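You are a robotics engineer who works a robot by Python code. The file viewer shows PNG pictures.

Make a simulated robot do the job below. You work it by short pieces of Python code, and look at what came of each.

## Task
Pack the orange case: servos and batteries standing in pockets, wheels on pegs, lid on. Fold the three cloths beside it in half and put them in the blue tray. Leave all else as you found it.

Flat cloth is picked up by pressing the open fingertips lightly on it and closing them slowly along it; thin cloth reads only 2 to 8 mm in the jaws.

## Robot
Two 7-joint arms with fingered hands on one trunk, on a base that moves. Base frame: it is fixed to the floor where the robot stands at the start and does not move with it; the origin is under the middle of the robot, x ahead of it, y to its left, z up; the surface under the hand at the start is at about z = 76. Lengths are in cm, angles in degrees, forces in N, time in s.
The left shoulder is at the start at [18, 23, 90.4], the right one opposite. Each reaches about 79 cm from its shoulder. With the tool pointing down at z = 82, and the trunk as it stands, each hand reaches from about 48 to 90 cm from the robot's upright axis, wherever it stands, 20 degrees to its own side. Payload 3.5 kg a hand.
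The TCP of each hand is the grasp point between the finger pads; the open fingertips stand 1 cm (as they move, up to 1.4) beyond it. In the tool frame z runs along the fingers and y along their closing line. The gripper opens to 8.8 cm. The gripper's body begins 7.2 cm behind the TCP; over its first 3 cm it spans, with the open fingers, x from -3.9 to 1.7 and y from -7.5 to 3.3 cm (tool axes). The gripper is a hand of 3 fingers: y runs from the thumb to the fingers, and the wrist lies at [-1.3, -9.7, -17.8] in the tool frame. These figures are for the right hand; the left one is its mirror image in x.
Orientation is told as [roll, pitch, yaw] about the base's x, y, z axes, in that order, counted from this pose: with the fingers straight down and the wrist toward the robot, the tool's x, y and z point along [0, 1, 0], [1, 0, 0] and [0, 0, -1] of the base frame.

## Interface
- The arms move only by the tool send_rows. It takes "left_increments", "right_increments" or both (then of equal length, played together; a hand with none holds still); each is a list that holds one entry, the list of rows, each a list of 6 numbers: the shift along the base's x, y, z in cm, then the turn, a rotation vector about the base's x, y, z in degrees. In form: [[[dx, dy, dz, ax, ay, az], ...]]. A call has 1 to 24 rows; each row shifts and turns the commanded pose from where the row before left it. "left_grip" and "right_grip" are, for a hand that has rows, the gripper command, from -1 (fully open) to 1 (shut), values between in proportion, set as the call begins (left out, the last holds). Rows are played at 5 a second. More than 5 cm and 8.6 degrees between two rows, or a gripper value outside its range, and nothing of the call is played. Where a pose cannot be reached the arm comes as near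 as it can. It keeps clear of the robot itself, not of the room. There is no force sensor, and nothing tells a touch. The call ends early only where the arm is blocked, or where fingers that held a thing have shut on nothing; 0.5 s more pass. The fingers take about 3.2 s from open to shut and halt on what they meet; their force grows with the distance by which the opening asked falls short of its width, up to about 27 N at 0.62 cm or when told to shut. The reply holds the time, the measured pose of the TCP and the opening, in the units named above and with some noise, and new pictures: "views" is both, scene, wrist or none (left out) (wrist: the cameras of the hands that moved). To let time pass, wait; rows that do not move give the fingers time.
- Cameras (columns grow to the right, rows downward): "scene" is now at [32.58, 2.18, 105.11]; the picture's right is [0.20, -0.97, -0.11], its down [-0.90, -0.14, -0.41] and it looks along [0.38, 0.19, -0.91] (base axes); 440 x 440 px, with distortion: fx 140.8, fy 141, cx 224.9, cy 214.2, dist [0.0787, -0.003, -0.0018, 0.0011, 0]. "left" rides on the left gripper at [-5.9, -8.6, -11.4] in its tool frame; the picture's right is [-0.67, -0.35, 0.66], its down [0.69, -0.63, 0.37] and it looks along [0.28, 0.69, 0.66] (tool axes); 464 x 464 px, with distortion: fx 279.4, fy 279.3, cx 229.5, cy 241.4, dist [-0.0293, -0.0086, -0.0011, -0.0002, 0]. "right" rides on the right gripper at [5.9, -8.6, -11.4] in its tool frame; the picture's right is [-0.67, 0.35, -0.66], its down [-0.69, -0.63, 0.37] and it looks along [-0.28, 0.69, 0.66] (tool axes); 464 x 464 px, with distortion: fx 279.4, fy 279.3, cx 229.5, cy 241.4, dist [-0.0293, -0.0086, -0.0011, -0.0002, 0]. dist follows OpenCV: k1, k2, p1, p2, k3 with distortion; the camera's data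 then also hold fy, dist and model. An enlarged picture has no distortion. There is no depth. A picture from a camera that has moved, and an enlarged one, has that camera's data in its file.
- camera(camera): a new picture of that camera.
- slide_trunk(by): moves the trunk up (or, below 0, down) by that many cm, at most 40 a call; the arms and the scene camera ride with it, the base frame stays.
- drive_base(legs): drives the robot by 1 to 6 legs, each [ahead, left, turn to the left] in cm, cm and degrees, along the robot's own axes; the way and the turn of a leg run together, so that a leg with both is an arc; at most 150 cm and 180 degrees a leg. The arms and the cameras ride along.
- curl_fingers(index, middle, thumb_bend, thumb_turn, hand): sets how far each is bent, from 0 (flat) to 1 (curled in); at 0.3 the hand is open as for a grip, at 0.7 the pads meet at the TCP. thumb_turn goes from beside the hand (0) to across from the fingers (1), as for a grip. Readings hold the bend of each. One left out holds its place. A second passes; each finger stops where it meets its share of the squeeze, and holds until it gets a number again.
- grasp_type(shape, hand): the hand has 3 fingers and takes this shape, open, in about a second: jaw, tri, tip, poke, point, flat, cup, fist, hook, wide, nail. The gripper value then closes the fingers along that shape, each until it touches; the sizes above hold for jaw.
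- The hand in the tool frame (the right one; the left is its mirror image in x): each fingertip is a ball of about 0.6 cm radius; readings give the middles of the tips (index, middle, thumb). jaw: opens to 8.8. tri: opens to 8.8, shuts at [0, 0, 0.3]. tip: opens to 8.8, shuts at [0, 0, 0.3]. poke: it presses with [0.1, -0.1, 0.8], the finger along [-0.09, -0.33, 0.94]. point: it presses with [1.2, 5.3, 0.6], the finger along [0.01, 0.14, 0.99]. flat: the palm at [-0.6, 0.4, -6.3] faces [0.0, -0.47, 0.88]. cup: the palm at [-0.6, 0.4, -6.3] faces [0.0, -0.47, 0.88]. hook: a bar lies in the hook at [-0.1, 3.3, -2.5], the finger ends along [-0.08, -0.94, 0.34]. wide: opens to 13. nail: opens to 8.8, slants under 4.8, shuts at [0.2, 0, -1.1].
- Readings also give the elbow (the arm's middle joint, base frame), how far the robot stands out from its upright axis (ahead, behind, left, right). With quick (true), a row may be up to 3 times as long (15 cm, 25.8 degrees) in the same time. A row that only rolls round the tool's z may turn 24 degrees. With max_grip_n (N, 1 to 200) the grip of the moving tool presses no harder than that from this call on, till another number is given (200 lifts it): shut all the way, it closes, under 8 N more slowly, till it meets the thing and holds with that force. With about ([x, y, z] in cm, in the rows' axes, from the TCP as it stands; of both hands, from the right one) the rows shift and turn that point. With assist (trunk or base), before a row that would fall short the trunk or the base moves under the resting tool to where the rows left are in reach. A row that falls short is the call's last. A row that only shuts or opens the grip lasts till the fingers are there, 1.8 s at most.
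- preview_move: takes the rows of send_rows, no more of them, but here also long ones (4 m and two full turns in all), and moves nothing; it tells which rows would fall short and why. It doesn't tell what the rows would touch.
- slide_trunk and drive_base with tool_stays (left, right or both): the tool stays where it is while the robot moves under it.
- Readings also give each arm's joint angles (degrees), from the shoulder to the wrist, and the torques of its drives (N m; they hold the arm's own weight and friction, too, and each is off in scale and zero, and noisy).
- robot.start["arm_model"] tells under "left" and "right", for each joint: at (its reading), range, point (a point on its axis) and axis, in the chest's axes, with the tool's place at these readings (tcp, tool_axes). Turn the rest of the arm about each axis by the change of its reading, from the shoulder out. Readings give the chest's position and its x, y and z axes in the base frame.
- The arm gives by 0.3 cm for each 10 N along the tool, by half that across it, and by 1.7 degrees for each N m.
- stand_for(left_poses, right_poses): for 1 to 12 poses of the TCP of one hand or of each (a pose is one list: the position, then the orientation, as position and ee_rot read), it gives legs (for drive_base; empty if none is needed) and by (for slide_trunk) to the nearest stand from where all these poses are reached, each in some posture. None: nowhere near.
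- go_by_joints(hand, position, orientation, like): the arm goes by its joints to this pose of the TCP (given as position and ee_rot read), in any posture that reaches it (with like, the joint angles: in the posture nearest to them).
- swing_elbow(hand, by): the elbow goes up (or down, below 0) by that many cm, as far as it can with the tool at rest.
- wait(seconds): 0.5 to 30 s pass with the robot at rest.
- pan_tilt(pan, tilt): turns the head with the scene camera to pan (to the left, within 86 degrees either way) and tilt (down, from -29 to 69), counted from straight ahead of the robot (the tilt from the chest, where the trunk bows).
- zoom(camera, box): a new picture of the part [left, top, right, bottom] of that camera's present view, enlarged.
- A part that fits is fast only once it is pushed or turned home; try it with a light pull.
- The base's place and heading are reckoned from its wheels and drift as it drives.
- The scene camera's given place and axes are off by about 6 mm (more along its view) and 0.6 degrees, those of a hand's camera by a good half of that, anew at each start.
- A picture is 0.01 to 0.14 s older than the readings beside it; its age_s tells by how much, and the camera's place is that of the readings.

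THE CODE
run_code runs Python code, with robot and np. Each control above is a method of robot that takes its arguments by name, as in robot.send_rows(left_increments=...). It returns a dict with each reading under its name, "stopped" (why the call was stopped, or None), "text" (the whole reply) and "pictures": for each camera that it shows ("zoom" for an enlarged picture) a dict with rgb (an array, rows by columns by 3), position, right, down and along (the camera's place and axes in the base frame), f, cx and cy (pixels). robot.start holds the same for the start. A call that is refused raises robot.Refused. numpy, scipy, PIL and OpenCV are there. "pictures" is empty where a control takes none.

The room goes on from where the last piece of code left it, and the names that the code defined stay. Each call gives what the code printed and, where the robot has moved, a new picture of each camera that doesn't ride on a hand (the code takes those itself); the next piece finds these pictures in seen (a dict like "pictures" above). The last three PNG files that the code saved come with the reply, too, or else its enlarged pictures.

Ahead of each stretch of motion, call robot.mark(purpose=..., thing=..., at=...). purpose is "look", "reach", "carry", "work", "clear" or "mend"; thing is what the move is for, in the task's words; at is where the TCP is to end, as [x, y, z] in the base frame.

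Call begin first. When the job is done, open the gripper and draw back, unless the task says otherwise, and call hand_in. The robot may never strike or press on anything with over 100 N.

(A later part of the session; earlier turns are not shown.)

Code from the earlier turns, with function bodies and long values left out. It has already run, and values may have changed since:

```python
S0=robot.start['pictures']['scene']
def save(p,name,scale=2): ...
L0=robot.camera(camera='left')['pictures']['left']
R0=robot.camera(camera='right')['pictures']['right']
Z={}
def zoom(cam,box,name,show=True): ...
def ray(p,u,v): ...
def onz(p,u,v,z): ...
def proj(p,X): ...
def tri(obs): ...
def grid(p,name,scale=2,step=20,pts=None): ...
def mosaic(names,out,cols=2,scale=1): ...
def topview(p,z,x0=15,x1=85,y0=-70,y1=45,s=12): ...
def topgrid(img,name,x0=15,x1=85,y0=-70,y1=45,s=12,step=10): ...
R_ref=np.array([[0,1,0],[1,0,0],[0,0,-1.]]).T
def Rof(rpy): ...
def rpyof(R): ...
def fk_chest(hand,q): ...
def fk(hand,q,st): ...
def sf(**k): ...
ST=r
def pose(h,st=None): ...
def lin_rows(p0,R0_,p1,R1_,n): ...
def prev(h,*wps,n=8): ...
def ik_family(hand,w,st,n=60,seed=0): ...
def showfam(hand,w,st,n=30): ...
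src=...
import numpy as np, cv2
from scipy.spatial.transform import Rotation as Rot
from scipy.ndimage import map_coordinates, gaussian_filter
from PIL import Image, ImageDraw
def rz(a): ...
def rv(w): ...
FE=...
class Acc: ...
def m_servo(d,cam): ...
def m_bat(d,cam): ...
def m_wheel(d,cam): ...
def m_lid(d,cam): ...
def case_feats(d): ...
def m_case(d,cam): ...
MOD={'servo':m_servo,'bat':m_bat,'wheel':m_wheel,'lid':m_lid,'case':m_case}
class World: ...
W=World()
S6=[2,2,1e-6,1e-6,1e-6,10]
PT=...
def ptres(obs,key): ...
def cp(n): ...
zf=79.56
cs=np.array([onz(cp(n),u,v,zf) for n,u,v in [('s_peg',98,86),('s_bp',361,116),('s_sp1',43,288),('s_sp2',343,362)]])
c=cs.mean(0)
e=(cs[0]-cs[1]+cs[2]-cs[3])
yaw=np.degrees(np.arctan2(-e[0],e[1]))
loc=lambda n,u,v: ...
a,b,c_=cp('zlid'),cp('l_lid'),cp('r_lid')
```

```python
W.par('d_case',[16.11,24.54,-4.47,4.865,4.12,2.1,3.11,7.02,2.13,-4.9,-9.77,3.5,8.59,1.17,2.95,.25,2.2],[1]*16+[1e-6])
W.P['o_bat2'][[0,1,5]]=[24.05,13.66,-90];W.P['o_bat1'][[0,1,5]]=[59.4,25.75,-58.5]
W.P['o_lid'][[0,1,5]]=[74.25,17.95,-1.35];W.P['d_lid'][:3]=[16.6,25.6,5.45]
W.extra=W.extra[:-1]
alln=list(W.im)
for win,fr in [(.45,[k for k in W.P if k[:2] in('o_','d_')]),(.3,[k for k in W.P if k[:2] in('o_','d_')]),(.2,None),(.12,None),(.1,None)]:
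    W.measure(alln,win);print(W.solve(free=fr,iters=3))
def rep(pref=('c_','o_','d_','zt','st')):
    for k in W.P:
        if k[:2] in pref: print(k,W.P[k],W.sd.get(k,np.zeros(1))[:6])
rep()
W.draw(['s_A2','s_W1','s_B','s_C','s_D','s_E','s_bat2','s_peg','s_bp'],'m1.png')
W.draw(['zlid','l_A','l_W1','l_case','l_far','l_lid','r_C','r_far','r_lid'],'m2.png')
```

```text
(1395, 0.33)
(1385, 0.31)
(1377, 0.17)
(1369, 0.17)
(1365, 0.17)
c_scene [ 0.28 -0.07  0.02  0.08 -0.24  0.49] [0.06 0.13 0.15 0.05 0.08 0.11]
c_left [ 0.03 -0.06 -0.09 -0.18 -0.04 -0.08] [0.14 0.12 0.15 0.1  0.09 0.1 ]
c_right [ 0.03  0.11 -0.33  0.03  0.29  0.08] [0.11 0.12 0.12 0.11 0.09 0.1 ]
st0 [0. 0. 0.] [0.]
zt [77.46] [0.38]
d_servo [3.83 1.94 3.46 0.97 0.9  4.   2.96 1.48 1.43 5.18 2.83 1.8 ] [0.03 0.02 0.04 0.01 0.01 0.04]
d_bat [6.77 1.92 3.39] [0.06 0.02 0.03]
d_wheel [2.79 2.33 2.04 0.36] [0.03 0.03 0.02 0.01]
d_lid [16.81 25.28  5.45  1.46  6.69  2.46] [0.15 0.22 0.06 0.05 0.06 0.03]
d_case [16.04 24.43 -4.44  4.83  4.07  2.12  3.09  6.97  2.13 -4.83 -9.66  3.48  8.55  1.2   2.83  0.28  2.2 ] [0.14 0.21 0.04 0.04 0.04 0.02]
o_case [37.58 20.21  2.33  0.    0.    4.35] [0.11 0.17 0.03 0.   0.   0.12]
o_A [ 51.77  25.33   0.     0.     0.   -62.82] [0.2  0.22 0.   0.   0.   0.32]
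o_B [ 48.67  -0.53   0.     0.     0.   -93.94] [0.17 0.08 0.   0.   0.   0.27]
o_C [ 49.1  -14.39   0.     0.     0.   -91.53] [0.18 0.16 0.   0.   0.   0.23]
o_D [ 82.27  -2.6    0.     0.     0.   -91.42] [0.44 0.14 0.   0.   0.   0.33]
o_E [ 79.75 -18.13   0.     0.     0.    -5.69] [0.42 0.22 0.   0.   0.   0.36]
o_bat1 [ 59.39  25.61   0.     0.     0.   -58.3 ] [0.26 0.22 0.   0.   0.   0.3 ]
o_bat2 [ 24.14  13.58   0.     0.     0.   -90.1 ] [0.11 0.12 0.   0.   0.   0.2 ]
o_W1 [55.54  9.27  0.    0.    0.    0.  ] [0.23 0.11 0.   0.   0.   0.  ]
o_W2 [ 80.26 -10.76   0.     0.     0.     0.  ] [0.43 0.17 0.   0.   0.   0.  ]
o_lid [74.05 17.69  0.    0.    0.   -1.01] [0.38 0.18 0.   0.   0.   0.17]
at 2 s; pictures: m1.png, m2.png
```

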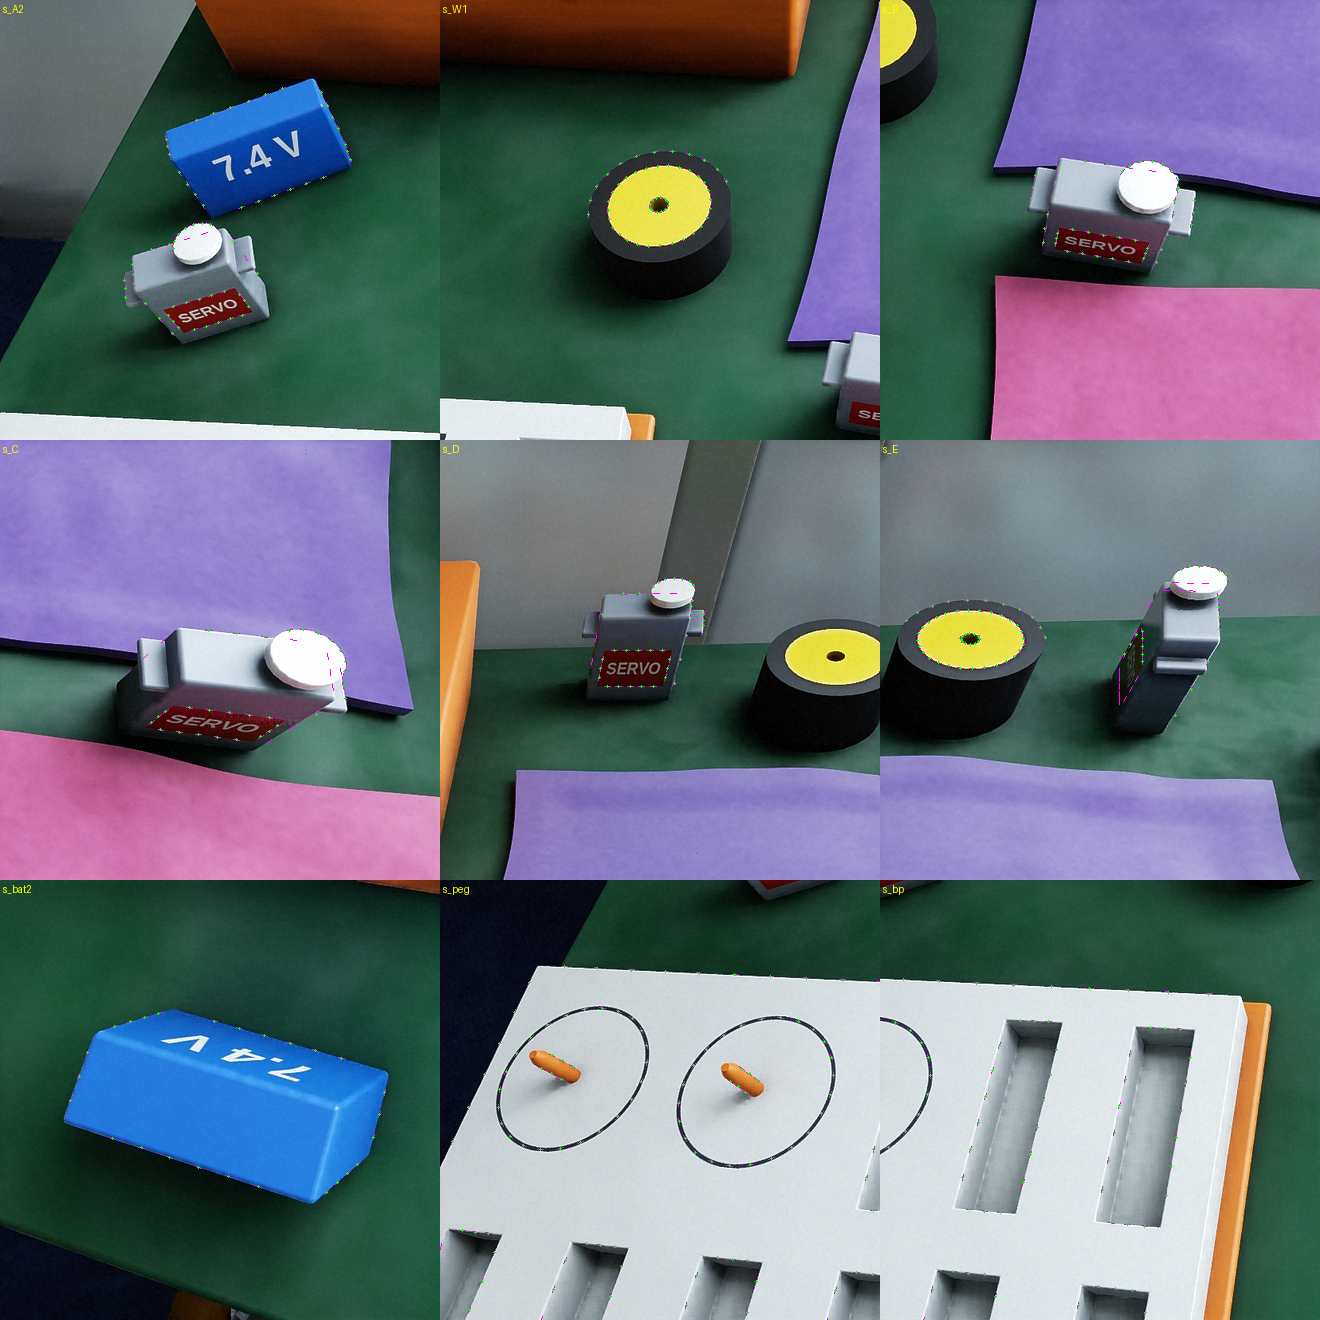

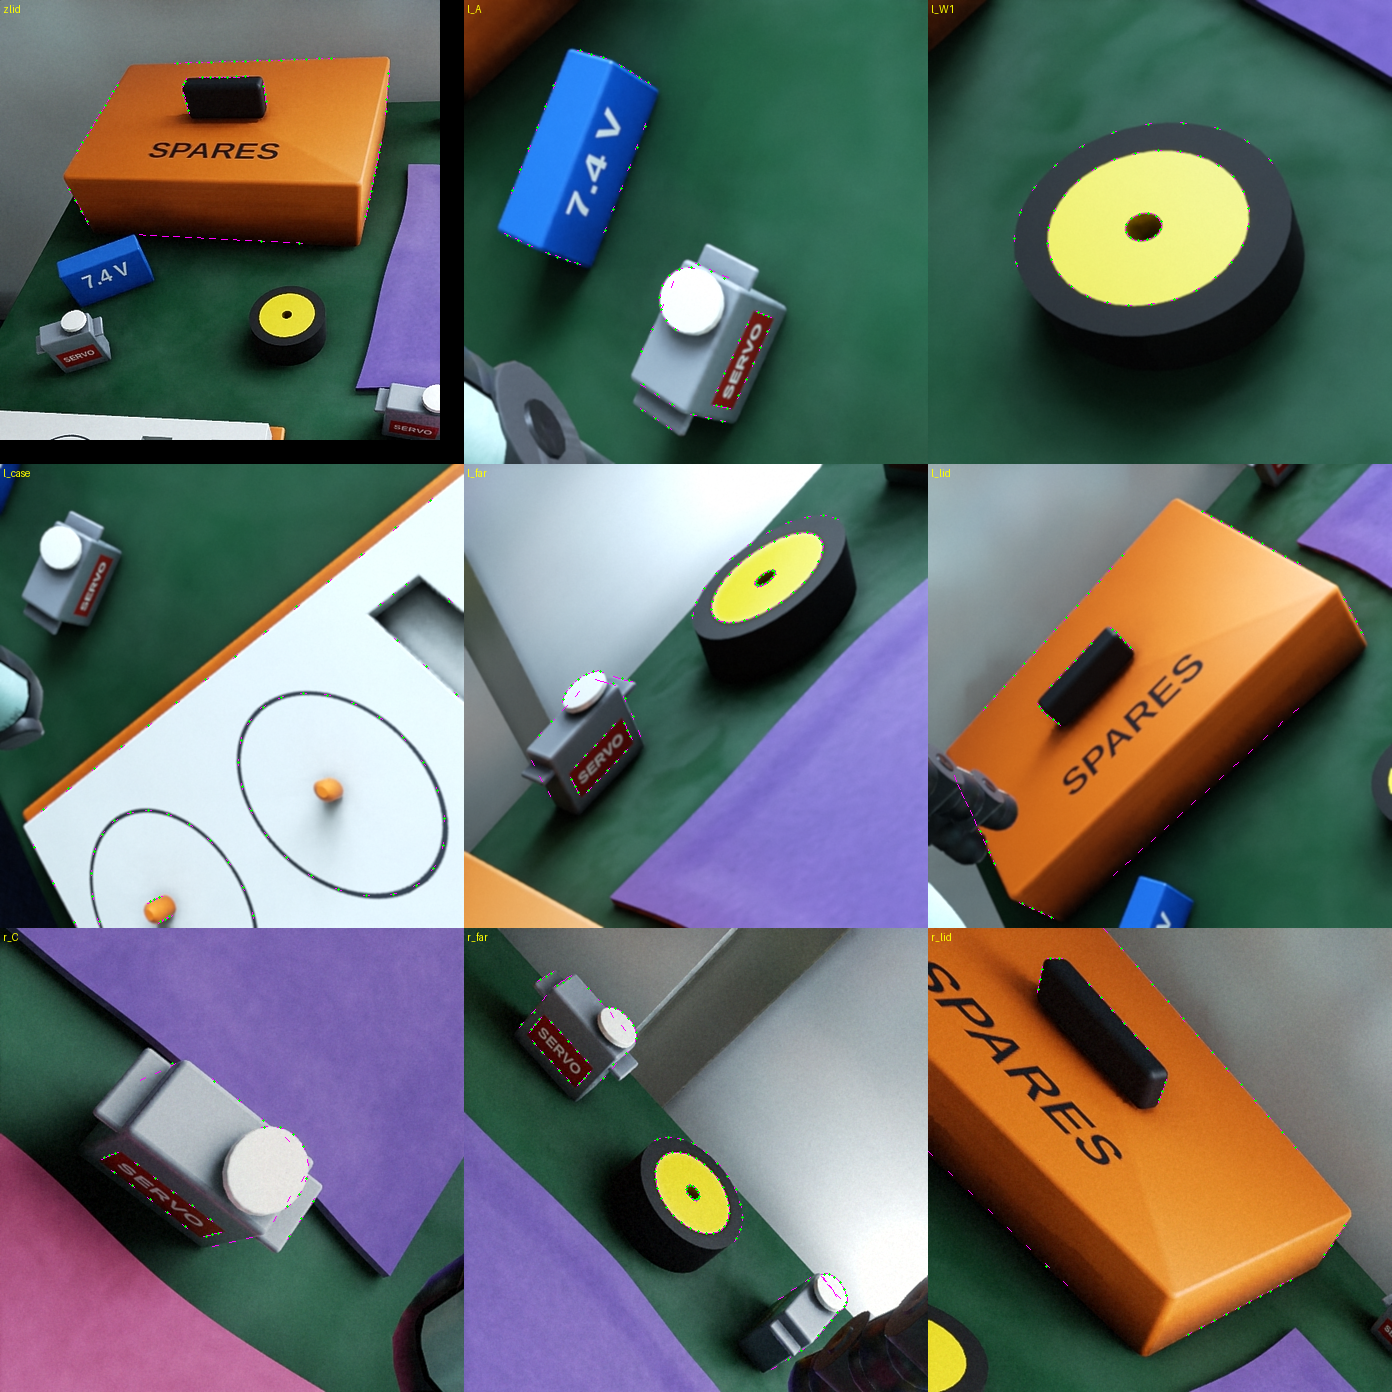

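```python
def vert_z(p,u,v,xy):
    o,d=ray(p,u,v);t=((np.array(xy[:2])-o[:2])@d[:2])/(d[:2]@d[:2]);return (o+t*d)
zf=W.P['zt'][0]+W.P['o_case'][2]
zoom_=cp('s_sp2');top=onz(zoom_,261,141,zf);print('depth',zf-vert_z(zoom_,272,153,top)[2])
zoom_=cp('s_bp');top=onz(zoom_,127,140,zf);print('depth',zf-vert_z(zoom_,141,161,top)[2]);top=onz(zoom_,256,147,zf);print(zf-vert_z(zoom_,263,167,top)[2])
zoom_=cp('s_peg');b=onz(zoom_,316,210,zf);print('peg h',vert_z(zoom_,284,186,b)[2]-zf)
Image.fromarray(Z['s_sp2']['rgb'][100:420,200:420]).resize((880,1280),Image.LANCZOS).save('m1.png')
Image.fromarray(Z['s_peg']['rgb'][150:240,260:350]).resize((720,720),Image.LANCZOS).save('m2.png')
def Rg(yaw,tilt=0,pitch=0): return rz(yaw)@R_ref@rv([0,tilt,0])@rv([pitch,0,0])
def W6(p,R): return [*map(float,p),*map(float,rpyof(R))]
for tilt in(-15,-20,-25,-30):
    print(tilt,prev('left',W6([80,-1,88],Rg(-1.4,tilt)),W6([82.3,-2.6,80.3],Rg(-1.4,tilt)))[:150])
    for h,w in(('left',W6([82.3,-2.6,80.3],Rg(-1.4,tilt))),('right',W6([79.75,-18.1,80.3],Rg(84.3,tilt))),('right',W6([78,-18.1,88],Rg(84.3,tilt)))):
        s_=ik_family(h,w,ST,8);print('   ',h,[int(q[3]) for q,e in s_])
fam=ik_family('right',W6([73,-19,90],Rg(84.3,-25)),ST,40)
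for q,e in fam:print(q.round(0),e.round(0))
```

```text
depth 1.3423435985252041
depth 1.5238684643179852
1.4261861434112717
peg h 1.9173560316861398
-15 every row is in reach
left fingertips at the last pose, as now bent (base frame): [[87.1, -3.3, 80.2], [87.2, -1.9, 79.7], [77.2, -2.5, 80.1]]
    left [26, 25, 26, 26, 26, 26]
    right [31, 31, 31, 31, 30]
    right [33, 33, 33, 33, 33]
-20 every row is in reach
left fingertips at the last pose, as now bent (base frame): [[87.1, -3.3, 80.2], [87.2, -2.0, 79.7], [77.2, -2.5, 80.1]]
    left [32, 31, 32, 32, 32, 32]
    right [44, 44, 44, 43, 43]
    right [45, 45, 45, 45, 45]
-25 every row is in reach
left fingertips at the last pose, as now bent (base frame): [[87.1, -3.3, 80.3], [87.2, -2.0, 79.6], [77.2, -2.5, 80.1]]
    left [36, 35, 37, 36, 36, 37]
    right [53, 53, 53, 53]
    right [54, 54, 54, 54]
-30 every row is in reach
left fingertips at the last pose, as now bent (base frame): [[87.1, -3.3, 80.3], [87.2, -2.1, 79.5], [77.2, -2.5, 80.2]]
    left [39, 39, 40, 40, 40, 40]
    right [60, 60, 60, 60]
    right [61, 61, 61, 61]
[ 104.   22.   25.   72.  107. -164.    0.] [ 48. -24.  84.]
[ 104.   22.   26.   72.  107. -164.    0.] [ 48. -24.  84.]
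[ 101.   48.  -13.   72.  115. -118.  -18.] [ 46. -35.  87.]
[ 105.   57.  -29.   72.  121. -103.  -24.] [ 44. -38.  90.]
[116.  67. -55.  73. 132. -85. -33.] [ 42. -40.  95.]
[ 151.   68. -117.   73.  164.  -60.  -59.] [ 39. -39. 106.]
[ 164.   16.  145.   72.  -68.  -94. -104.] [ 40. -16. 110.]
[ 165.   17.  147.   72.  -71.  -92. -104.] [ 40. -16. 110.]
[ 100.   40.   -0.   72. -164.  131.   72.] [ 47. -32.  85.]
[ 100.   40.   -0.   72. -164.  131.   72.] [ 47. -32.  85.]
[ 101.   50.  -16.   72. -139.  114.   85.] [ 45. -36.  88.]
[127.   1.  75.  73.  74. 164.  -7.] [ 46. -12.  93.]
[141.   0. 100.  73.  72. 137.   4.] [ 44. -11.  99.]
[139.  71. -97.  73. -66.  67.  94.] [ 40. -40. 102.]
[ 164.   60. -145.   72.  -18.   55.   73.] [ 38. -35. 110.]
at 2 s; pictures: scene, m1.png, m2.png
```

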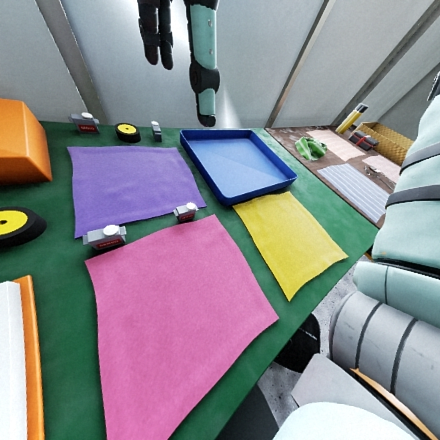

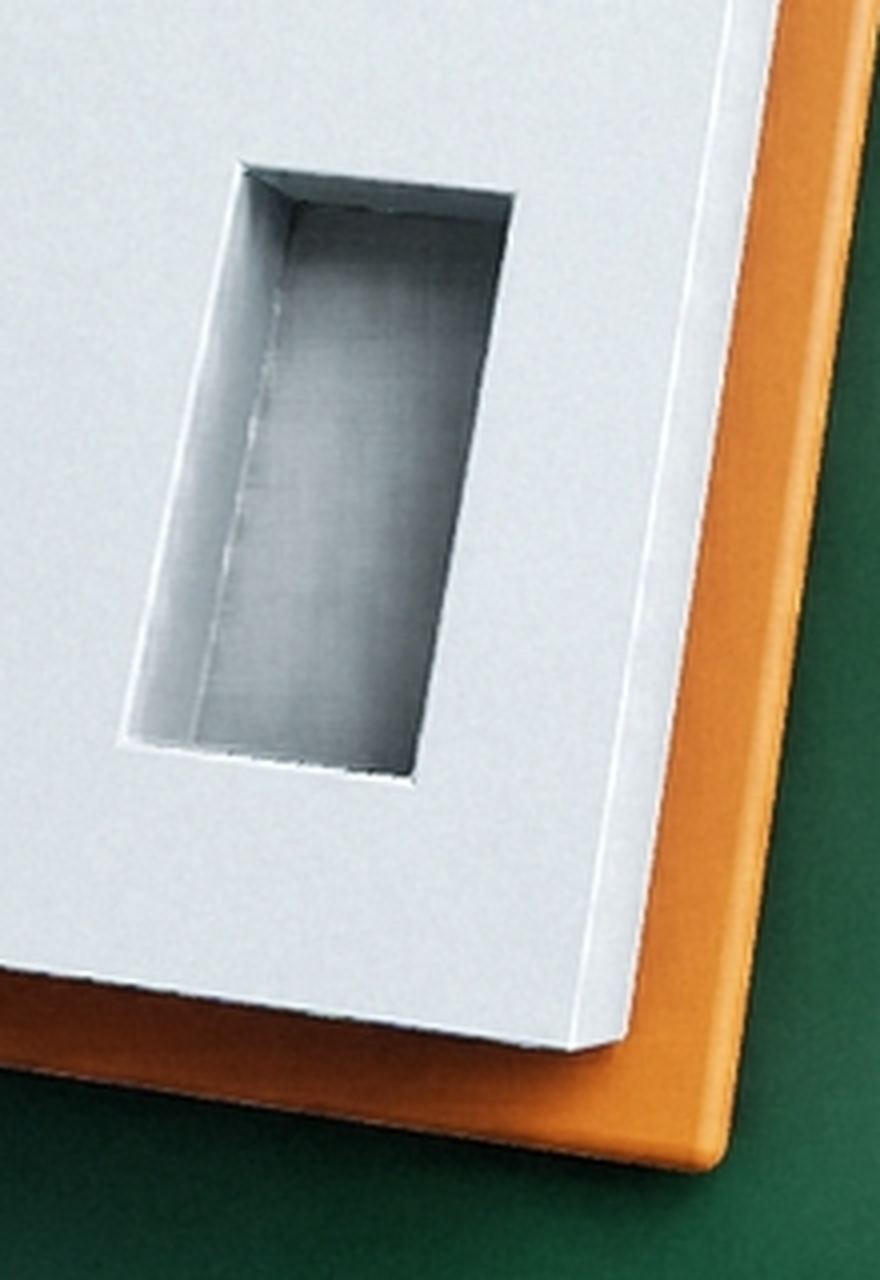

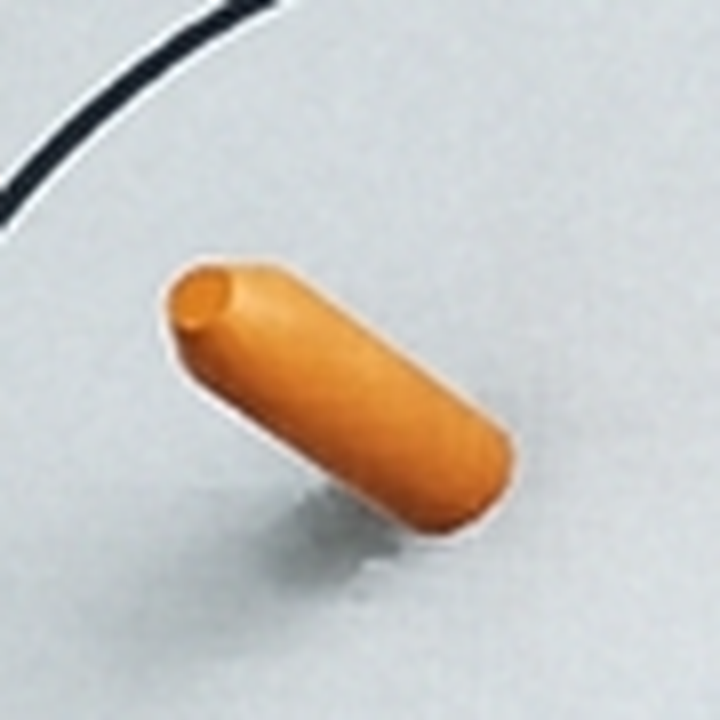

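```python
q0=np.array(ST['right_joint angles'])
def trace(hand,q0,q1,st,n=10):
    for s in np.linspace(0,1,n+1):
        t,R,p,a=fk(hand,q0+(q1-q0)*s,st);sg=1 if hand=='right' else -1
        print(round(s,1),'tcp',t.round(0),'z',R[:,2].round(1),'cam',(t+R@[5.9*sg,-8.6,-11.4]).round(0),'wrist',p[5].round(0),'elbow',p[3].round(0))
fam=ik_family('right',W6([76,-18.5,89],Rg(84.3,-20)),ST,80)
for q,e in fam:print(q.round(0),e.round(0))
qA=min((q for q,e in fam if q[5]<0),key=lambda q:abs(q[2]+70));qB=min((q for q,e in fam if q[5]>0),key=lambda q:abs(q[2]+70))
trace('right',q0,qA,ST);print();trace('right',q0,qB,ST)
```

```text
[ 110.   23.   27.   54.   88. -148.  -18.] [ 48. -24.  88.]
[ 110.   23.   28.   55.   87. -149.  -18.] [ 48. -23.  88.]
[ 111.   22.   30.   55.   86. -150.  -18.] [ 48. -23.  88.]
[ 112.   20.   34.   55.   82. -152.  -19.] [ 48. -22.  88.]
[ 112.   19.   36.   55.   81. -152.  -19.] [ 48. -22.  88.]
[ 113.   18.   37.   55.   80. -153.  -19.] [ 48. -22.  89.]
[ 107.   42.  -12.   54.  112. -120.  -23.] [ 47. -32.  89.]
[ 108.   42.  -13.   54.  112. -120.  -24.] [ 47. -32.  89.]
[ 111.   50.  -30.   55.  122. -108.  -28.] [ 46. -34.  92.]
[ 113.   53.  -38.   55.  126. -103.  -31.] [ 46. -35.  93.]
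[119.  58. -56.  55. 136. -93. -37.] [ 45. -36.  95.]
[126.  60. -74.  55. 146. -85. -43.] [ 44. -36.  98.]
[133.  61. -89.  56. 154. -79. -48.] [ 43. -36. 100.]
[ 139.   61. -103.   55.  164.  -75.  -54.] [ 43. -36. 102.]
[156.  20. 147.  55. -71. -97. -90.] [ 43. -18. 107.]
[156.  20. 147.  55. -71. -97. -90.] [ 43. -18. 107.]
[ 154.   53. -139.   55. -164.  -69.  -72.] [ 42. -32. 107.]
[ 154.   53. -139.   55. -164.  -69.  -72.] [ 42. -32. 107.]
[ 154.   53. -139.   55. -164.  -69.  -72.] [ 42. -32. 107.]
[ 154.   53. -139.   55. -164.  -69.  -72.] [ 42. -32. 107.]
[112.  19.  35.  55. 134. 152.  34.] [ 48. -22.  88.]
[ 107.   37.   -3.   54. -164.  127.   68.] [ 48. -30.  89.]
[ 107.   37.   -3.   54. -164.  127.   68.] [ 48. -30.  89.]
[ 107.   37.   -3.   54. -164.  127.   68.] [ 48. -30.  89.]
[ 109.   46.  -21.   55. -139.  114.   79.] [ 47. -33.  90.]
[ 110.   49.  -29.   54. -129.  109.   82.] [ 46. -34.  91.]
[121.  10.  62.  55. 100. 153.  17.] [ 48. -17.  92.]
[121.  10.  62.  55. 100. 153.  17.] [ 48. -17.  92.]
[122.  10.  64.  55.  99. 153.  17.] [ 48. -17.  92.]
[ 114.   54.  -42.   54. -115.  101.   86.] [ 46. -35.  93.]
[ 116.   56.  -49.   55. -108.   97.   87.] [ 45. -36.  94.]
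[ 119.   58.  -57.   55. -100.   93.   88.] [ 45. -36.  96.]
[136.   7.  95.  55.  80. 135.  17.] [ 46. -14.  97.]
[140.   8. 103.  55.  76. 129.  18.] [ 46. -14.  99.]
[137.  61. -97.  56. -63.  76.  86.] [ 43. -36. 101.]
[ 139.   61. -101.   56.  -59.   75.   85.] [ 43. -36. 102.]
[ 147.   58. -121.   55.  -41.   70.   79.] [ 42. -34. 105.]
[156.  20. 147.  55.  51.  97.  31.] [ 43. -18. 107.]
[ 155.   52. -142.   55.  -18.   69.   69.] [ 42. -32. 107.]
0.0 tcp [ 47. -12. 101.] z [ 0. -0. -1.] cam [ 38.  -6. 112.] wrist [ 37. -14. 119.] elbow [ 35. -40. 109.]
0.1 tcp [ 45.  -7. 101.] z [-0.3  0.2 -0.9] cam [ 40.  -5. 115.] wrist [ 41. -14. 119.] elbow [ 36. -40. 108.]
0.2 tcp [ 43.  -1. 104.] z [-0.5  0.5 -0.6] cam [ 42.  -5. 119.] wrist [ 45. -15. 119.] elbow [ 37. -39. 107.]
0.3 tcp [ 44.   3. 112.] z [-0.7  0.7 -0.1] cam [ 47.  -7. 123.] wrist [ 49. -15. 119.] elbow [ 38. -39. 106.]
0.4 tcp [ 50.   3. 121.] z [-0.5  0.8  0.4] cam [ 55. -11. 125.] wrist [ 52. -17. 118.] elbow [ 39. -39. 105.]
0.5 tcp [ 60.  -1. 127.] z [-0.   0.6  0.8] cam [ 63. -16. 123.] wrist [ 56. -18. 117.] elbow [ 40. -38. 104.]
0.6 tcp [ 72.  -7. 125.] z [0.5 0.3 0.8] cam [ 69. -20. 118.] wrist [ 59. -19. 115.] elbow [ 41. -38. 103.]
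0.7 tcp [ 81. -14. 117.] z [ 0.9 -0.1  0.4] cam [ 71. -23. 110.] wrist [ 63. -21. 114.] elbow [ 42. -37. 102.]
0.8 tcp [ 84. -18. 106.] z [ 1.  -0.2 -0.1] cam [ 71. -25. 103.] wrist [ 65. -23. 111.] elbow [ 43. -37. 101.]
0.9 tcp [ 82. -19.  95.] z [ 0.7 -0.2 -0.6] cam [ 68. -25.  99.] wrist [ 68. -25. 109.] elbow [ 43. -37. 100.]
1.0 tcp [ 76. -18.  89.] z [ 0.3 -0.  -0.9] cam [ 66. -26.  98.] wrist [ 70. -28. 106.] elbow [ 44. -36.  98.]

0.0 tcp [ 47. -12. 101.] z [ 0. -0. -1.] cam [ 38.  -6. 112.] wrist [ 37. -14. 119.] elbow [ 35. -40. 109.]
0.1 tcp [ 50. -10. 102.] z [-0.   0.3 -0.9] cam [ 44.  -6. 115.] wrist [ 41. -14. 119.] elbow [ 36. -40. 108.]
0.2 tcp [ 53.  -9. 103.] z [ 0.1  0.6 -0.8] cam [ 50.  -7. 118.] wrist [ 44. -15. 120.] elbow [ 38. -39. 107.]
0.3 tcp [ 57.  -8. 103.] z [ 0.2  0.7 -0.6] cam [ 56. -10. 119.] wrist [ 48. -15. 120.] elbow [ 39. -39. 106.]
0.4 tcp [ 61.  -9. 103.] z [ 0.4  0.8 -0.5] cam [ 61. -14. 118.] wrist [ 52. -17. 119.] elbow [ 40. -38. 105.]
0.5 tcp [ 65. -10. 103.] z [ 0.6  0.7 -0.4] cam [ 64. -19. 115.] wrist [ 55. -18. 118.] elbow [ 41. -38. 103.]
0.6 tcp [ 69. -12. 101.] z [ 0.8  0.5 -0.4] cam [ 66. -23. 112.] wrist [ 59. -19. 117.] elbow [ 42. -38. 102.]
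0.7 tcp [ 71. -14.  99.] z [ 0.8  0.3 -0.5] cam [ 67. -25. 108.] wrist [ 62. -21. 115.] elbow [ 43. -37. 101.]
0.8 tcp [ 73. -16.  96.] z [ 0.8  0.1 -0.6] cam [ 66. -27. 104.] wrist [ 65. -23. 112.] elbow [ 44. -37.  99.]
0.9 tcp [ 75. -17.  92.] z [ 0.6 -0.  -0.8] cam [ 66. -27. 100.] wrist [ 68. -25. 110.] elbow [ 44. -36.  97.]
1.0 tcp [ 76. -19.  89.] z [ 0.3 -0.  -0.9] cam [ 66. -26.  98.] wrist [ 70. -28. 106.] elbow [ 45. -36.  96.]
at 2 s; pictures: none, as the robot has not moved
```

```python
def plane(p,a,b):
    o,d1=ray(p,*a);_,d2=ray(p,*b);n=np.cross(d1,d2);return n/np.linalg.norm(n),o
cS=W.cal(S0,'scene');cL=W.cal(L0,'left');cR=W.cal(R0,'right')
nL,oL=plane(cL,(597/2,0),(665/2,112/2))
for uv in [(745/2,0),(570/2,165/2),(400/2,315/2)]:
    o,d=ray(cR,*uv);print(o+d*((oL-o)@nL)/(d@nL))
for uv in [(988/3,0),(918/3,250/3)]:
    o,d=ray(cS,*uv);print(o+d*((oL-o)@nL)/(d@nL))
print('table far edge',onz(cp('s_D'),130,207,77.4),onz(cp('s_E'),400,177,77.4))
print('near edge',onz(cS,112/3,988/3,77.4),onz(cS,800/3,1240/3,77.4))
print(prev('right',W6([78,-11,88],Rg(0)),W6([80.3,-10.8,79],Rg(0))))
print(prev('right',W6([78,-11,88],Rg(15)),W6([80.3,-10.8,79],Rg(15))))
```

```text
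[ 99.16  -7.63 114.01]
[98.03 -7.96 96.5 ]
[93.52 -7.19 73.24]
[96.8  -7.85 87.92]
[98.6  -9.26 72.52]
table far edge [85.92  0.31 77.4 ] [ 85.9  -24.36  77.4 ]
near edge [19.44 34.4  77.4 ] [19.13 -2.53 77.4 ]
every row is in reach
right fingertips at the last pose, as now bent (base frame): [[85.0, -10.4, 78.7], [85.1, -11.8, 78.6], [75.1, -10.9, 78.8]]
every row is in reach
right fingertips at the last pose, as now bent (base frame): [[84.8, -9.1, 78.7], [85.2, -10.5, 78.6], [75.3, -12.2, 78.8]]
at 2 s; pictures: scene
```

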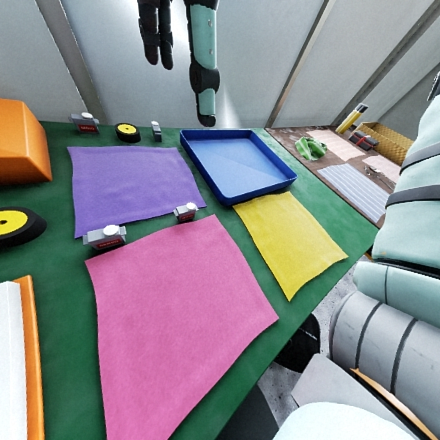

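```python
from scipy.spatial.transform import Slerp
def gw(w): return float(np.clip(1-2*w/8.8,-1,1))
def dense(p0,R0_,wps,blend=4.0):
    P=np.array([p0]+[np.array(w[0],float) for w in wps]);Rs=Rot.from_matrix([R0_]+[w[1] for w in wps])
    seg=np.array([max(np.linalg.norm(P[i+1]-P[i]),np.degrees((Rs[i+1]*Rs[i].inv()).magnitude())*0.56,1e-3) for i in range(len(P)-1)])
    S=np.r_[0,np.cumsum(seg)];s=np.linspace(0,S[-1],400)
    X=np.stack([np.interp(s,S,P[:,k]) for k in range(3)],1)
    for i in range(1,len(P)-1):
        b=min(blend,seg[i-1]*.5,seg[i]*.5);m=np.abs(s-S[i])<b;t=((s[m]-S[i]+b)/(2*b))[:,None]
        A=P[i]+(P[i-1]-P[i])*b/seg[i-1];B=P[i]+(P[i+1]-P[i])*b/seg[i];X[m]=(1-t)**2*A+2*t*(1-t)*P[i]+t*t*B
    return s,X,Slerp(S,Rs),S[-1]
def profile(n,ramp=3):
    k=np.arange(n)+.5;v=np.minimum(1,np.minimum(k+.3,n-k+.1)/ramp);return np.r_[0,np.cumsum(v)/v.sum()]
def plan(paths,speed=3.6,blend=4.0,n=None,start=None):
    D={h:dense(*(start[h] if start else pose(h)),w,blend) for h,w in paths.items()};Lm=max(d[3] for d in D.values())
    if n is None:
        n=1
        while np.diff(profile(n)).max()*Lm>speed:n+=1
    u=profile(n);out={}
    for h,(s,X,sl,L) in D.items():
        ss=np.clip(u*L,0,L);P=np.stack([np.interp(ss,s,X[:,k]) for k in range(3)],1);R=sl(ss)
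        out[h]=[list(map(float,np.r_[P[i+1]-P[i],(R[i+1]*R[i].inv()).as_rotvec(degrees=True)])) for i in range(n)]
    return out
def brief(st,hands=('left','right')):
    s=f"t={st['time']} stopped={st['stopped']}"
    for h in hands: s+=f"\n {h} p={st[h+'_position']} r={st[h+'_ee_rot']} w={st[h+'_grip_width']} q={np.round(st[h+'_joint angles']).astype(int).tolist()} el={st[h+'_elbow']}"
    return s
def upd(o):
    global ST
    if 'left_position' in o: ST=o
    return o
def pv(paths,**k):
    rows=plan(paths,**k);n=len(next(iter(rows.values())))
    if n>24: rows=plan(paths,**{**k,'n':24})
    t=robot.preview_move(**{h+'_increments':[r] for h,r in rows.items()})['text']
    return n,' | '.join(l for l in t.split('\n') if 'fingertips' not in l)
def go(paths,grip=None,check=True,extra=None,quiet=False,**k):
    rows=plan(paths,**k);n=len(next(iter(rows.values())))
    if check:
        n_,t=pv(paths,**k)
        if 'every row is in reach' not in t: raise RuntimeError(t)
    nc=(n+23)//24;cut=np.linspace(0,n,nc+1).round().astype(int)
    for i in range(nc):
        a={h+'_increments':[r[cut[i]:cut[i+1]]] for h,r in rows.items()}
        if i==0:
            for h,g in (grip or {}).items(): a[h+'_grip']=g
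            a.update(extra or {})
        o=upd(robot.send_rows(**a))
        if o['stopped']: print(o['text']);raise RuntimeError('stopped '+str(o['stopped']))
    if not quiet:
        print(brief(o,list(paths)))
        for h,w in paths.items():
            p,R=pose(h);print('  err',h,p-np.array(w[-1][0]),Rot.from_matrix(R@w[-1][1].T).as_rotvec(degrees=True))
    return o
def op(n): return W.objpose(n)[0]
def tools(): return {h:pose(h) for h in('left','right')}
NV=[0];STAND='st0'
def snap(cam,targets,show=None,view=None):
    # targets: list of (objects, world point, half size in cm)
    NV[0]+=1;view=view or f'{cam[0]}{NV[0]}';full=robot.camera(camera=cam)['pictures'][cam];Z[view]=full;names=[]
    c=W.cal(full,cam,None,STAND);N=full['rgb'].shape[0]
    for k,(objs,X,hs) in enumerate(targets):
        X=np.array(X,float);pts=X+hs*.6*np.array([[a,b,d] for a in(1,-1) for b in(1,-1) for d in(1,-1)]);uv=proj(c,pts);m=(uv.max(0)+uv.min(0))/2
        half=float(np.clip((uv.max(0)-uv.min(0)).max()/2,N/12,N/2));m=np.clip(m,half,N-half)
        n=f'{view}_{k}';zoom(cam,[int(max(0,m[0]-half)),int(max(0,m[1]-half)),int(min(N,m[0]+half)),int(min(N,m[1]+half))],n,False)
        W.add_img(n,Z[n],cam,view,objs,STAND,tools());names.append(n)
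    return view,names
robot.mark(purpose='reach',thing='far wheel',at=[80.2,-10.8,79.0])
go({'right':[([70,-11,93],Rg(3)),([79.8,-10.8,85],Rg(5))]},grip={'right':gw(7.8)},blend=8)
v,names=snap('right',[(['W2'],op('W2')+[0,0,1.5],3.5),(['D'],op('D')+[0,0,2],3.2),(['E'],op('E')+[0,0,2],3.2)])
save(Z[v],'m2.png');W.draw(names,'m1.png')
```

```text
t=4.6 stopped=None
 right p=[79.85, -10.76, 84.97] r=[0.1, -0.1, 5.1] w=8.02 q=[127, 46, -76, 59, -128, 83, -165] el=[46.8, -29.6, 96.9]
  err right [ 0.05  0.04 -0.03] [ 0.11 -0.09  0.1 ]
at 5 s; pictures: scene, m2.png, m1.png
```

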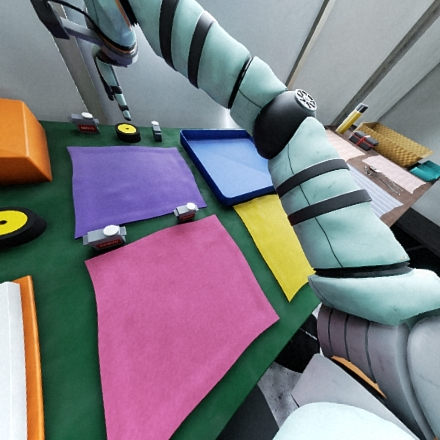

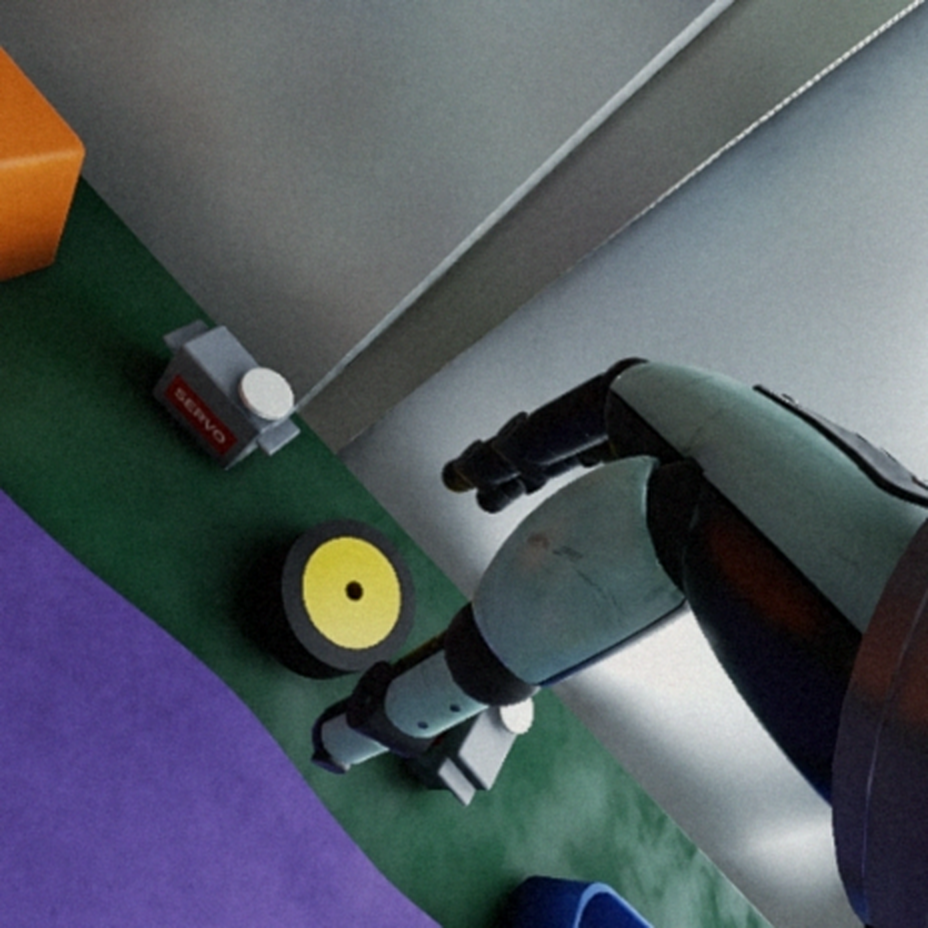

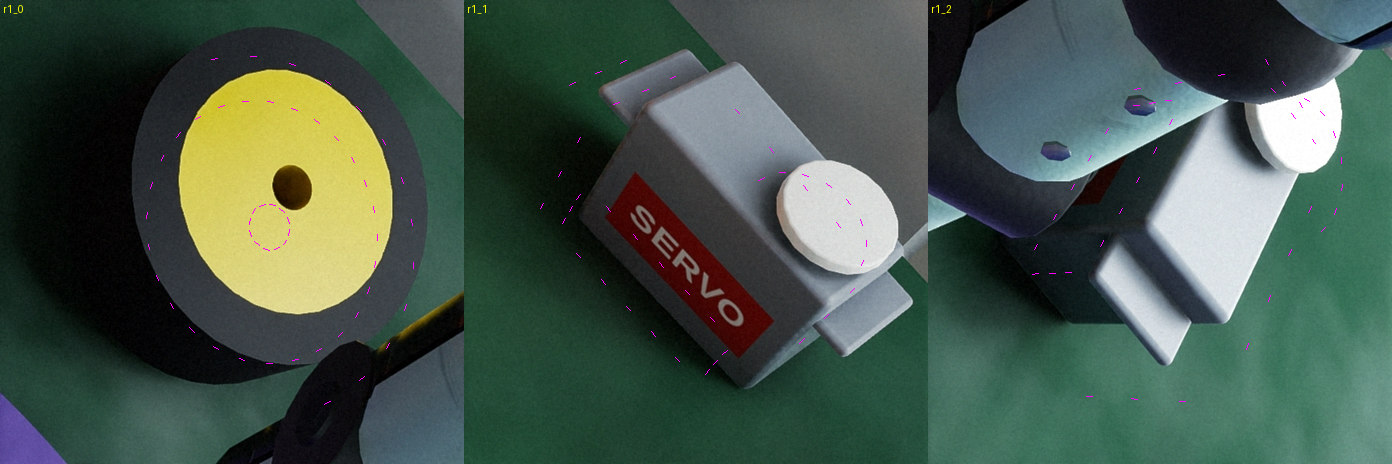

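```python
W.im['r1_2']['objs']=[]
W.extra=[]
def objpt(n,o,loc,u,v,sig=1.5):
    def fun(P):
        im=W.im[n];t,R=W.campose(im,P);ot,oR=W.objpose(o,im,P);c=R.T@(ot+oR@np.array(loc(P))-t);p=im['p']
        return np.array([c[0]/c[2]*p['f']+p['cx']-u,c[1]/c[2]*p['f']+p['cy']-v])/sig
    return fun,W.deps((n,o))
hole=lambda P:[0,0,P['d_wheel'][1]];horn=lambda P:[P['d_servo'][3],0,P['d_servo'][5]]
for k in [k for k in W.P if k.startswith('p_')]: W.P.pop(k)
W.extra=[objpt('r1_0','W2',hole,292,187),objpt('r1_1','D',horn,839-464,212),objpt('r1_2','E',horn,1295-928,117,3)]
print(W.solve(iters=5));W.extra=[]
for win in(.2,.12,.08):
    W.measure(['r1_0','r1_1'],win);print(W.solve(iters=3))
rep(('c_','o_','d_','zt','v_'));W.draw(names,'m1.png')
print(ST['chest position'],ST['robot x, y, heading'])
```

```text
(1365, 0.17)
(1454, 0.16)
(1453, 0.17)
(1452, 0.17)
c_scene [ 0.33  0.05  0.45  0.11 -0.21  0.54] [0.06 0.13 0.1  0.05 0.06 0.08]
c_left [-0.2   0.14  0.43 -0.13 -0.06 -0.07] [0.13 0.09 0.08 0.08 0.08 0.08]
c_right [ 0.13  0.22  0.02 -0.01  0.36  0.1 ] [0.11 0.12 0.09 0.09 0.08 0.08]
zt [76.12] [0.15]
d_servo [3.96 2.   3.57 1.   0.93 4.13 3.06 1.53 1.48 5.35 2.93 1.8 ] [0.01 0.01 0.03 0.   0.01 0.03]
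d_bat [6.99 1.98 3.5 ] [0.01 0.01 0.02]
d_wheel [2.89 2.4  2.1  0.37] [0.01 0.03 0.   0.  ]
d_lid [17.37 26.11  5.63  1.5   6.91  2.53] [0.06 0.05 0.03 0.05 0.02 0.02]
d_case [16.56 25.22 -4.59  4.98  4.2   2.19  3.19  7.2   2.2  -4.99 -9.97  3.59  8.83  1.24  2.92  0.29  2.2 ] [0.03 0.05 0.01 0.01 0.01 0.01]
o_case [37.83 20.81  2.4   0.    0.    4.3 ] [0.09 0.07 0.03 0.   0.   0.08]
o_A [ 52.48  26.08   0.     0.     0.   -62.86] [0.1  0.08 0.   0.   0.   0.3 ]
o_B [ 49.26  -0.61   0.     0.     0.   -94.  ] [0.09 0.06 0.   0.   0.   0.25]
o_C [ 49.69 -14.93   0.     0.     0.   -91.56] [0.09 0.07 0.   0.   0.   0.2 ]
o_D [ 83.99  -2.79   0.     0.     0.   -91.3 ] [0.11 0.09 0.   0.   0.   0.24]
o_E [ 81.39 -18.84   0.     0.     0.    -5.75] [0.12 0.1  0.   0.   0.   0.35]
o_bat1 [ 60.36  26.37   0.     0.     0.   -58.35] [0.1  0.08 0.   0.   0.   0.28]
o_bat2 [ 23.95  13.97   0.     0.     0.   -90.12] [0.09 0.06 0.   0.   0.   0.17]
o_W1 [56.37  9.5   0.    0.    0.    0.  ] [0.09 0.07 0.   0.   0.   0.  ]
o_W2 [ 81.92 -11.23   0.     0.     0.     0.  ] [0.11 0.09 0.   0.   0.   0.  ]
o_lid [75.51 18.18  0.    0.    0.   -1.06] [0.11 0.09 0.   0.   0.   0.14]
v_S0 [-0.    0.    0.   -0.    0.02  0.  ] [0.03 0.03 0.03 0.05 0.05 0.04]
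v_S1 [ 0.   -0.   -0.    0.01 -0.02  0.01] [0.03 0.03 0.03 0.05 0.05 0.04]
v_L0 [-0.    0.    0.   -0.01 -0.   -0.  ] [0.03 0.03 0.03 0.06 0.06 0.06]
v_R0 [ 0.02 -0.01  0.01  0.03  0.03  0.02] [0.03 0.03 0.03 0.05 0.05 0.05]
v_none [0. 0. 0. 0. 0. 0.] [0.]
v_r1 [-0.02  0.01 -0.01 -0.03 -0.01 -0.01] [0.03 0.03 0.03 0.06 0.06 0.05]
[12.25, 0.06, 91.09] [-0.37, 0.04, -0.0]
at 5 s; pictures: m1.png
```

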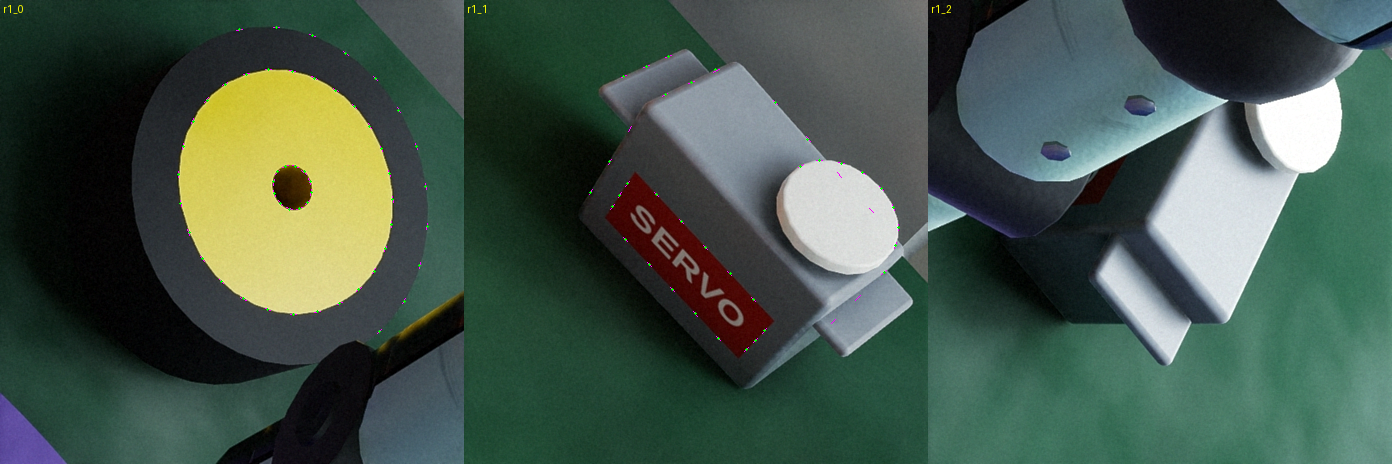

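```python
zt=W.P['zt'][0]
for tilt in(-20,-25,-30):
    for dz in (0,5):
        w=W6([84.0,-2.8,79.2+dz],Rg(-1.3,tilt));s_=ik_family('left',w,ST,6);print(tilt,dz,[int(q[3]) for q,e in s_],prev('left',W6([70,15,92],Rg(0,-10)),w)[:130])
print(pv({'right':[([81.9,-11.2,81.5],Rg(5)),([81.9,-11.1,77.9],Rg(5))]}))
s_=ik_family('right',W6([81.9,-11.1,77.9],Rg(5)),ST,6);print([int(q[3]) for q,e in s_])
for tilt in(-20,-25):
    s_=ik_family('right',W6([81.4,-18.8,79.2],Rg(84.3,tilt)),ST,6);print([int(q[3]) for q,e in s_])
print(ST['right_fingertips'])
```

```text
-20 0 [] left hand would fall short: row 16 (row 16: the arm is stretched; short by 0.7 cm and 0.0 degrees; no clear posture reaches the la
-20 5 [] left hand would fall short: row 16 (row 16: the arm is stretched; short by 1.6 cm and 1.0 degrees; no clear posture reaches the la
-25 0 [12] every row is in reach
left fingertips at the last pose, as now bent (base frame): [[88.8, -3.5, 79.2], [88.9, -2.3, 78.5], [78.9, 
-25 5 [] left hand would fall short: row 16 (row 16: the arm is stretched; short by 0.9 cm and 1.0 degrees; no clear posture reaches the la
-30 0 [24, 23, 24] every row is in reach
left fingertips at the last pose, as now bent (base frame): [[88.8, -3.5, 79.2], [88.9, -2.3, 78.4], [78.9, 
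-30 5 [] every row is in reach
left fingertips at the last pose, as now bent (base frame): [[88.8, -3.5, 84.2], [88.9, -2.3, 83.5], [78.9, 
(4, 'every row is in reach')
[51, 50, 51]
[32, 32, 32, 31]
[44, 44, 44]
[[0.47, 4.07, 0.54], [-0.97, 4.44, 0.35], [0.06, -4.51, 0.31]]
at 5 s; pictures: scene
```

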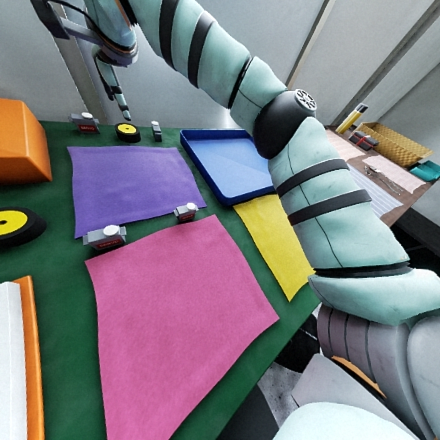

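```python
def grip(h,g=1.0,force=None,n=1):
    a={h+'_increments':[[[0]*6]*n],h+'_grip':g}
    if force: a['max_grip_n']=force
    o=upd(robot.send_rows(**a));print(brief(o,[h]),o[h+'_fingertips']);return o
c=op('W2');tp=np.array([c[0],c[1]+.1,zt+1.8])
go({'right':[(tp+[0,0,3.5],Rg(5)),(tp,Rg(5))]},speed=2.2,blend=2)
grip('right',1,12)
def inhand(o,h,name=None):
    t,R=W.objpose(o);p,Rt=pose(h);b=W.P[STAND];Rb=rz(b[2]);p=Rb@p+[b[0],b[1],0];Rt=Rb@Rt
    R0=Rt.T@R;loc=R.T@(t-p);name=name or o+'_h'
    W.add_obj(name,W.ob[o][0],[*loc,0,0,0],[.4,.4,.2,3,3,6 if W.ob[o][0]!='wheel' else 1e-6],on=None,frame=(h,R0));return name
def hpose(n,h):
    return W.objpose(n,dict(tools=tools(),stand=STAND))
inhand('W2','right')
v,names=snap('right',[(['W2_h'],op('W2')+[0,0,1.5],3.5)]);W.draw(names,'m1.png',scale=2)
```

```text
t=6.8 stopped=None
 right p=[81.76, -11.27, 77.88] r=[0.1, -0.2, 5.0] w=8.02 q=[119, 43, -73, 56, -130, 75, -163] el=[47.6, -29.1, 92.6]
  err right [-0.16 -0.14 -0.04] [ 0.12 -0.19  0.  ]
t=8.9 stopped=None
 right p=[81.76, -11.24, 77.86] r=[0.1, -0.1, 5.0] w=5.74 q=[119, 43, -73, 56, -130, 75, -163] el=[47.6, -29.1, 92.6] [[0.52, 3.56, 0.6], [-0.97, 3.24, 0.49], [0.18, -3.02, 0.35]]
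at 9 s; pictures: scene, m1.png
```

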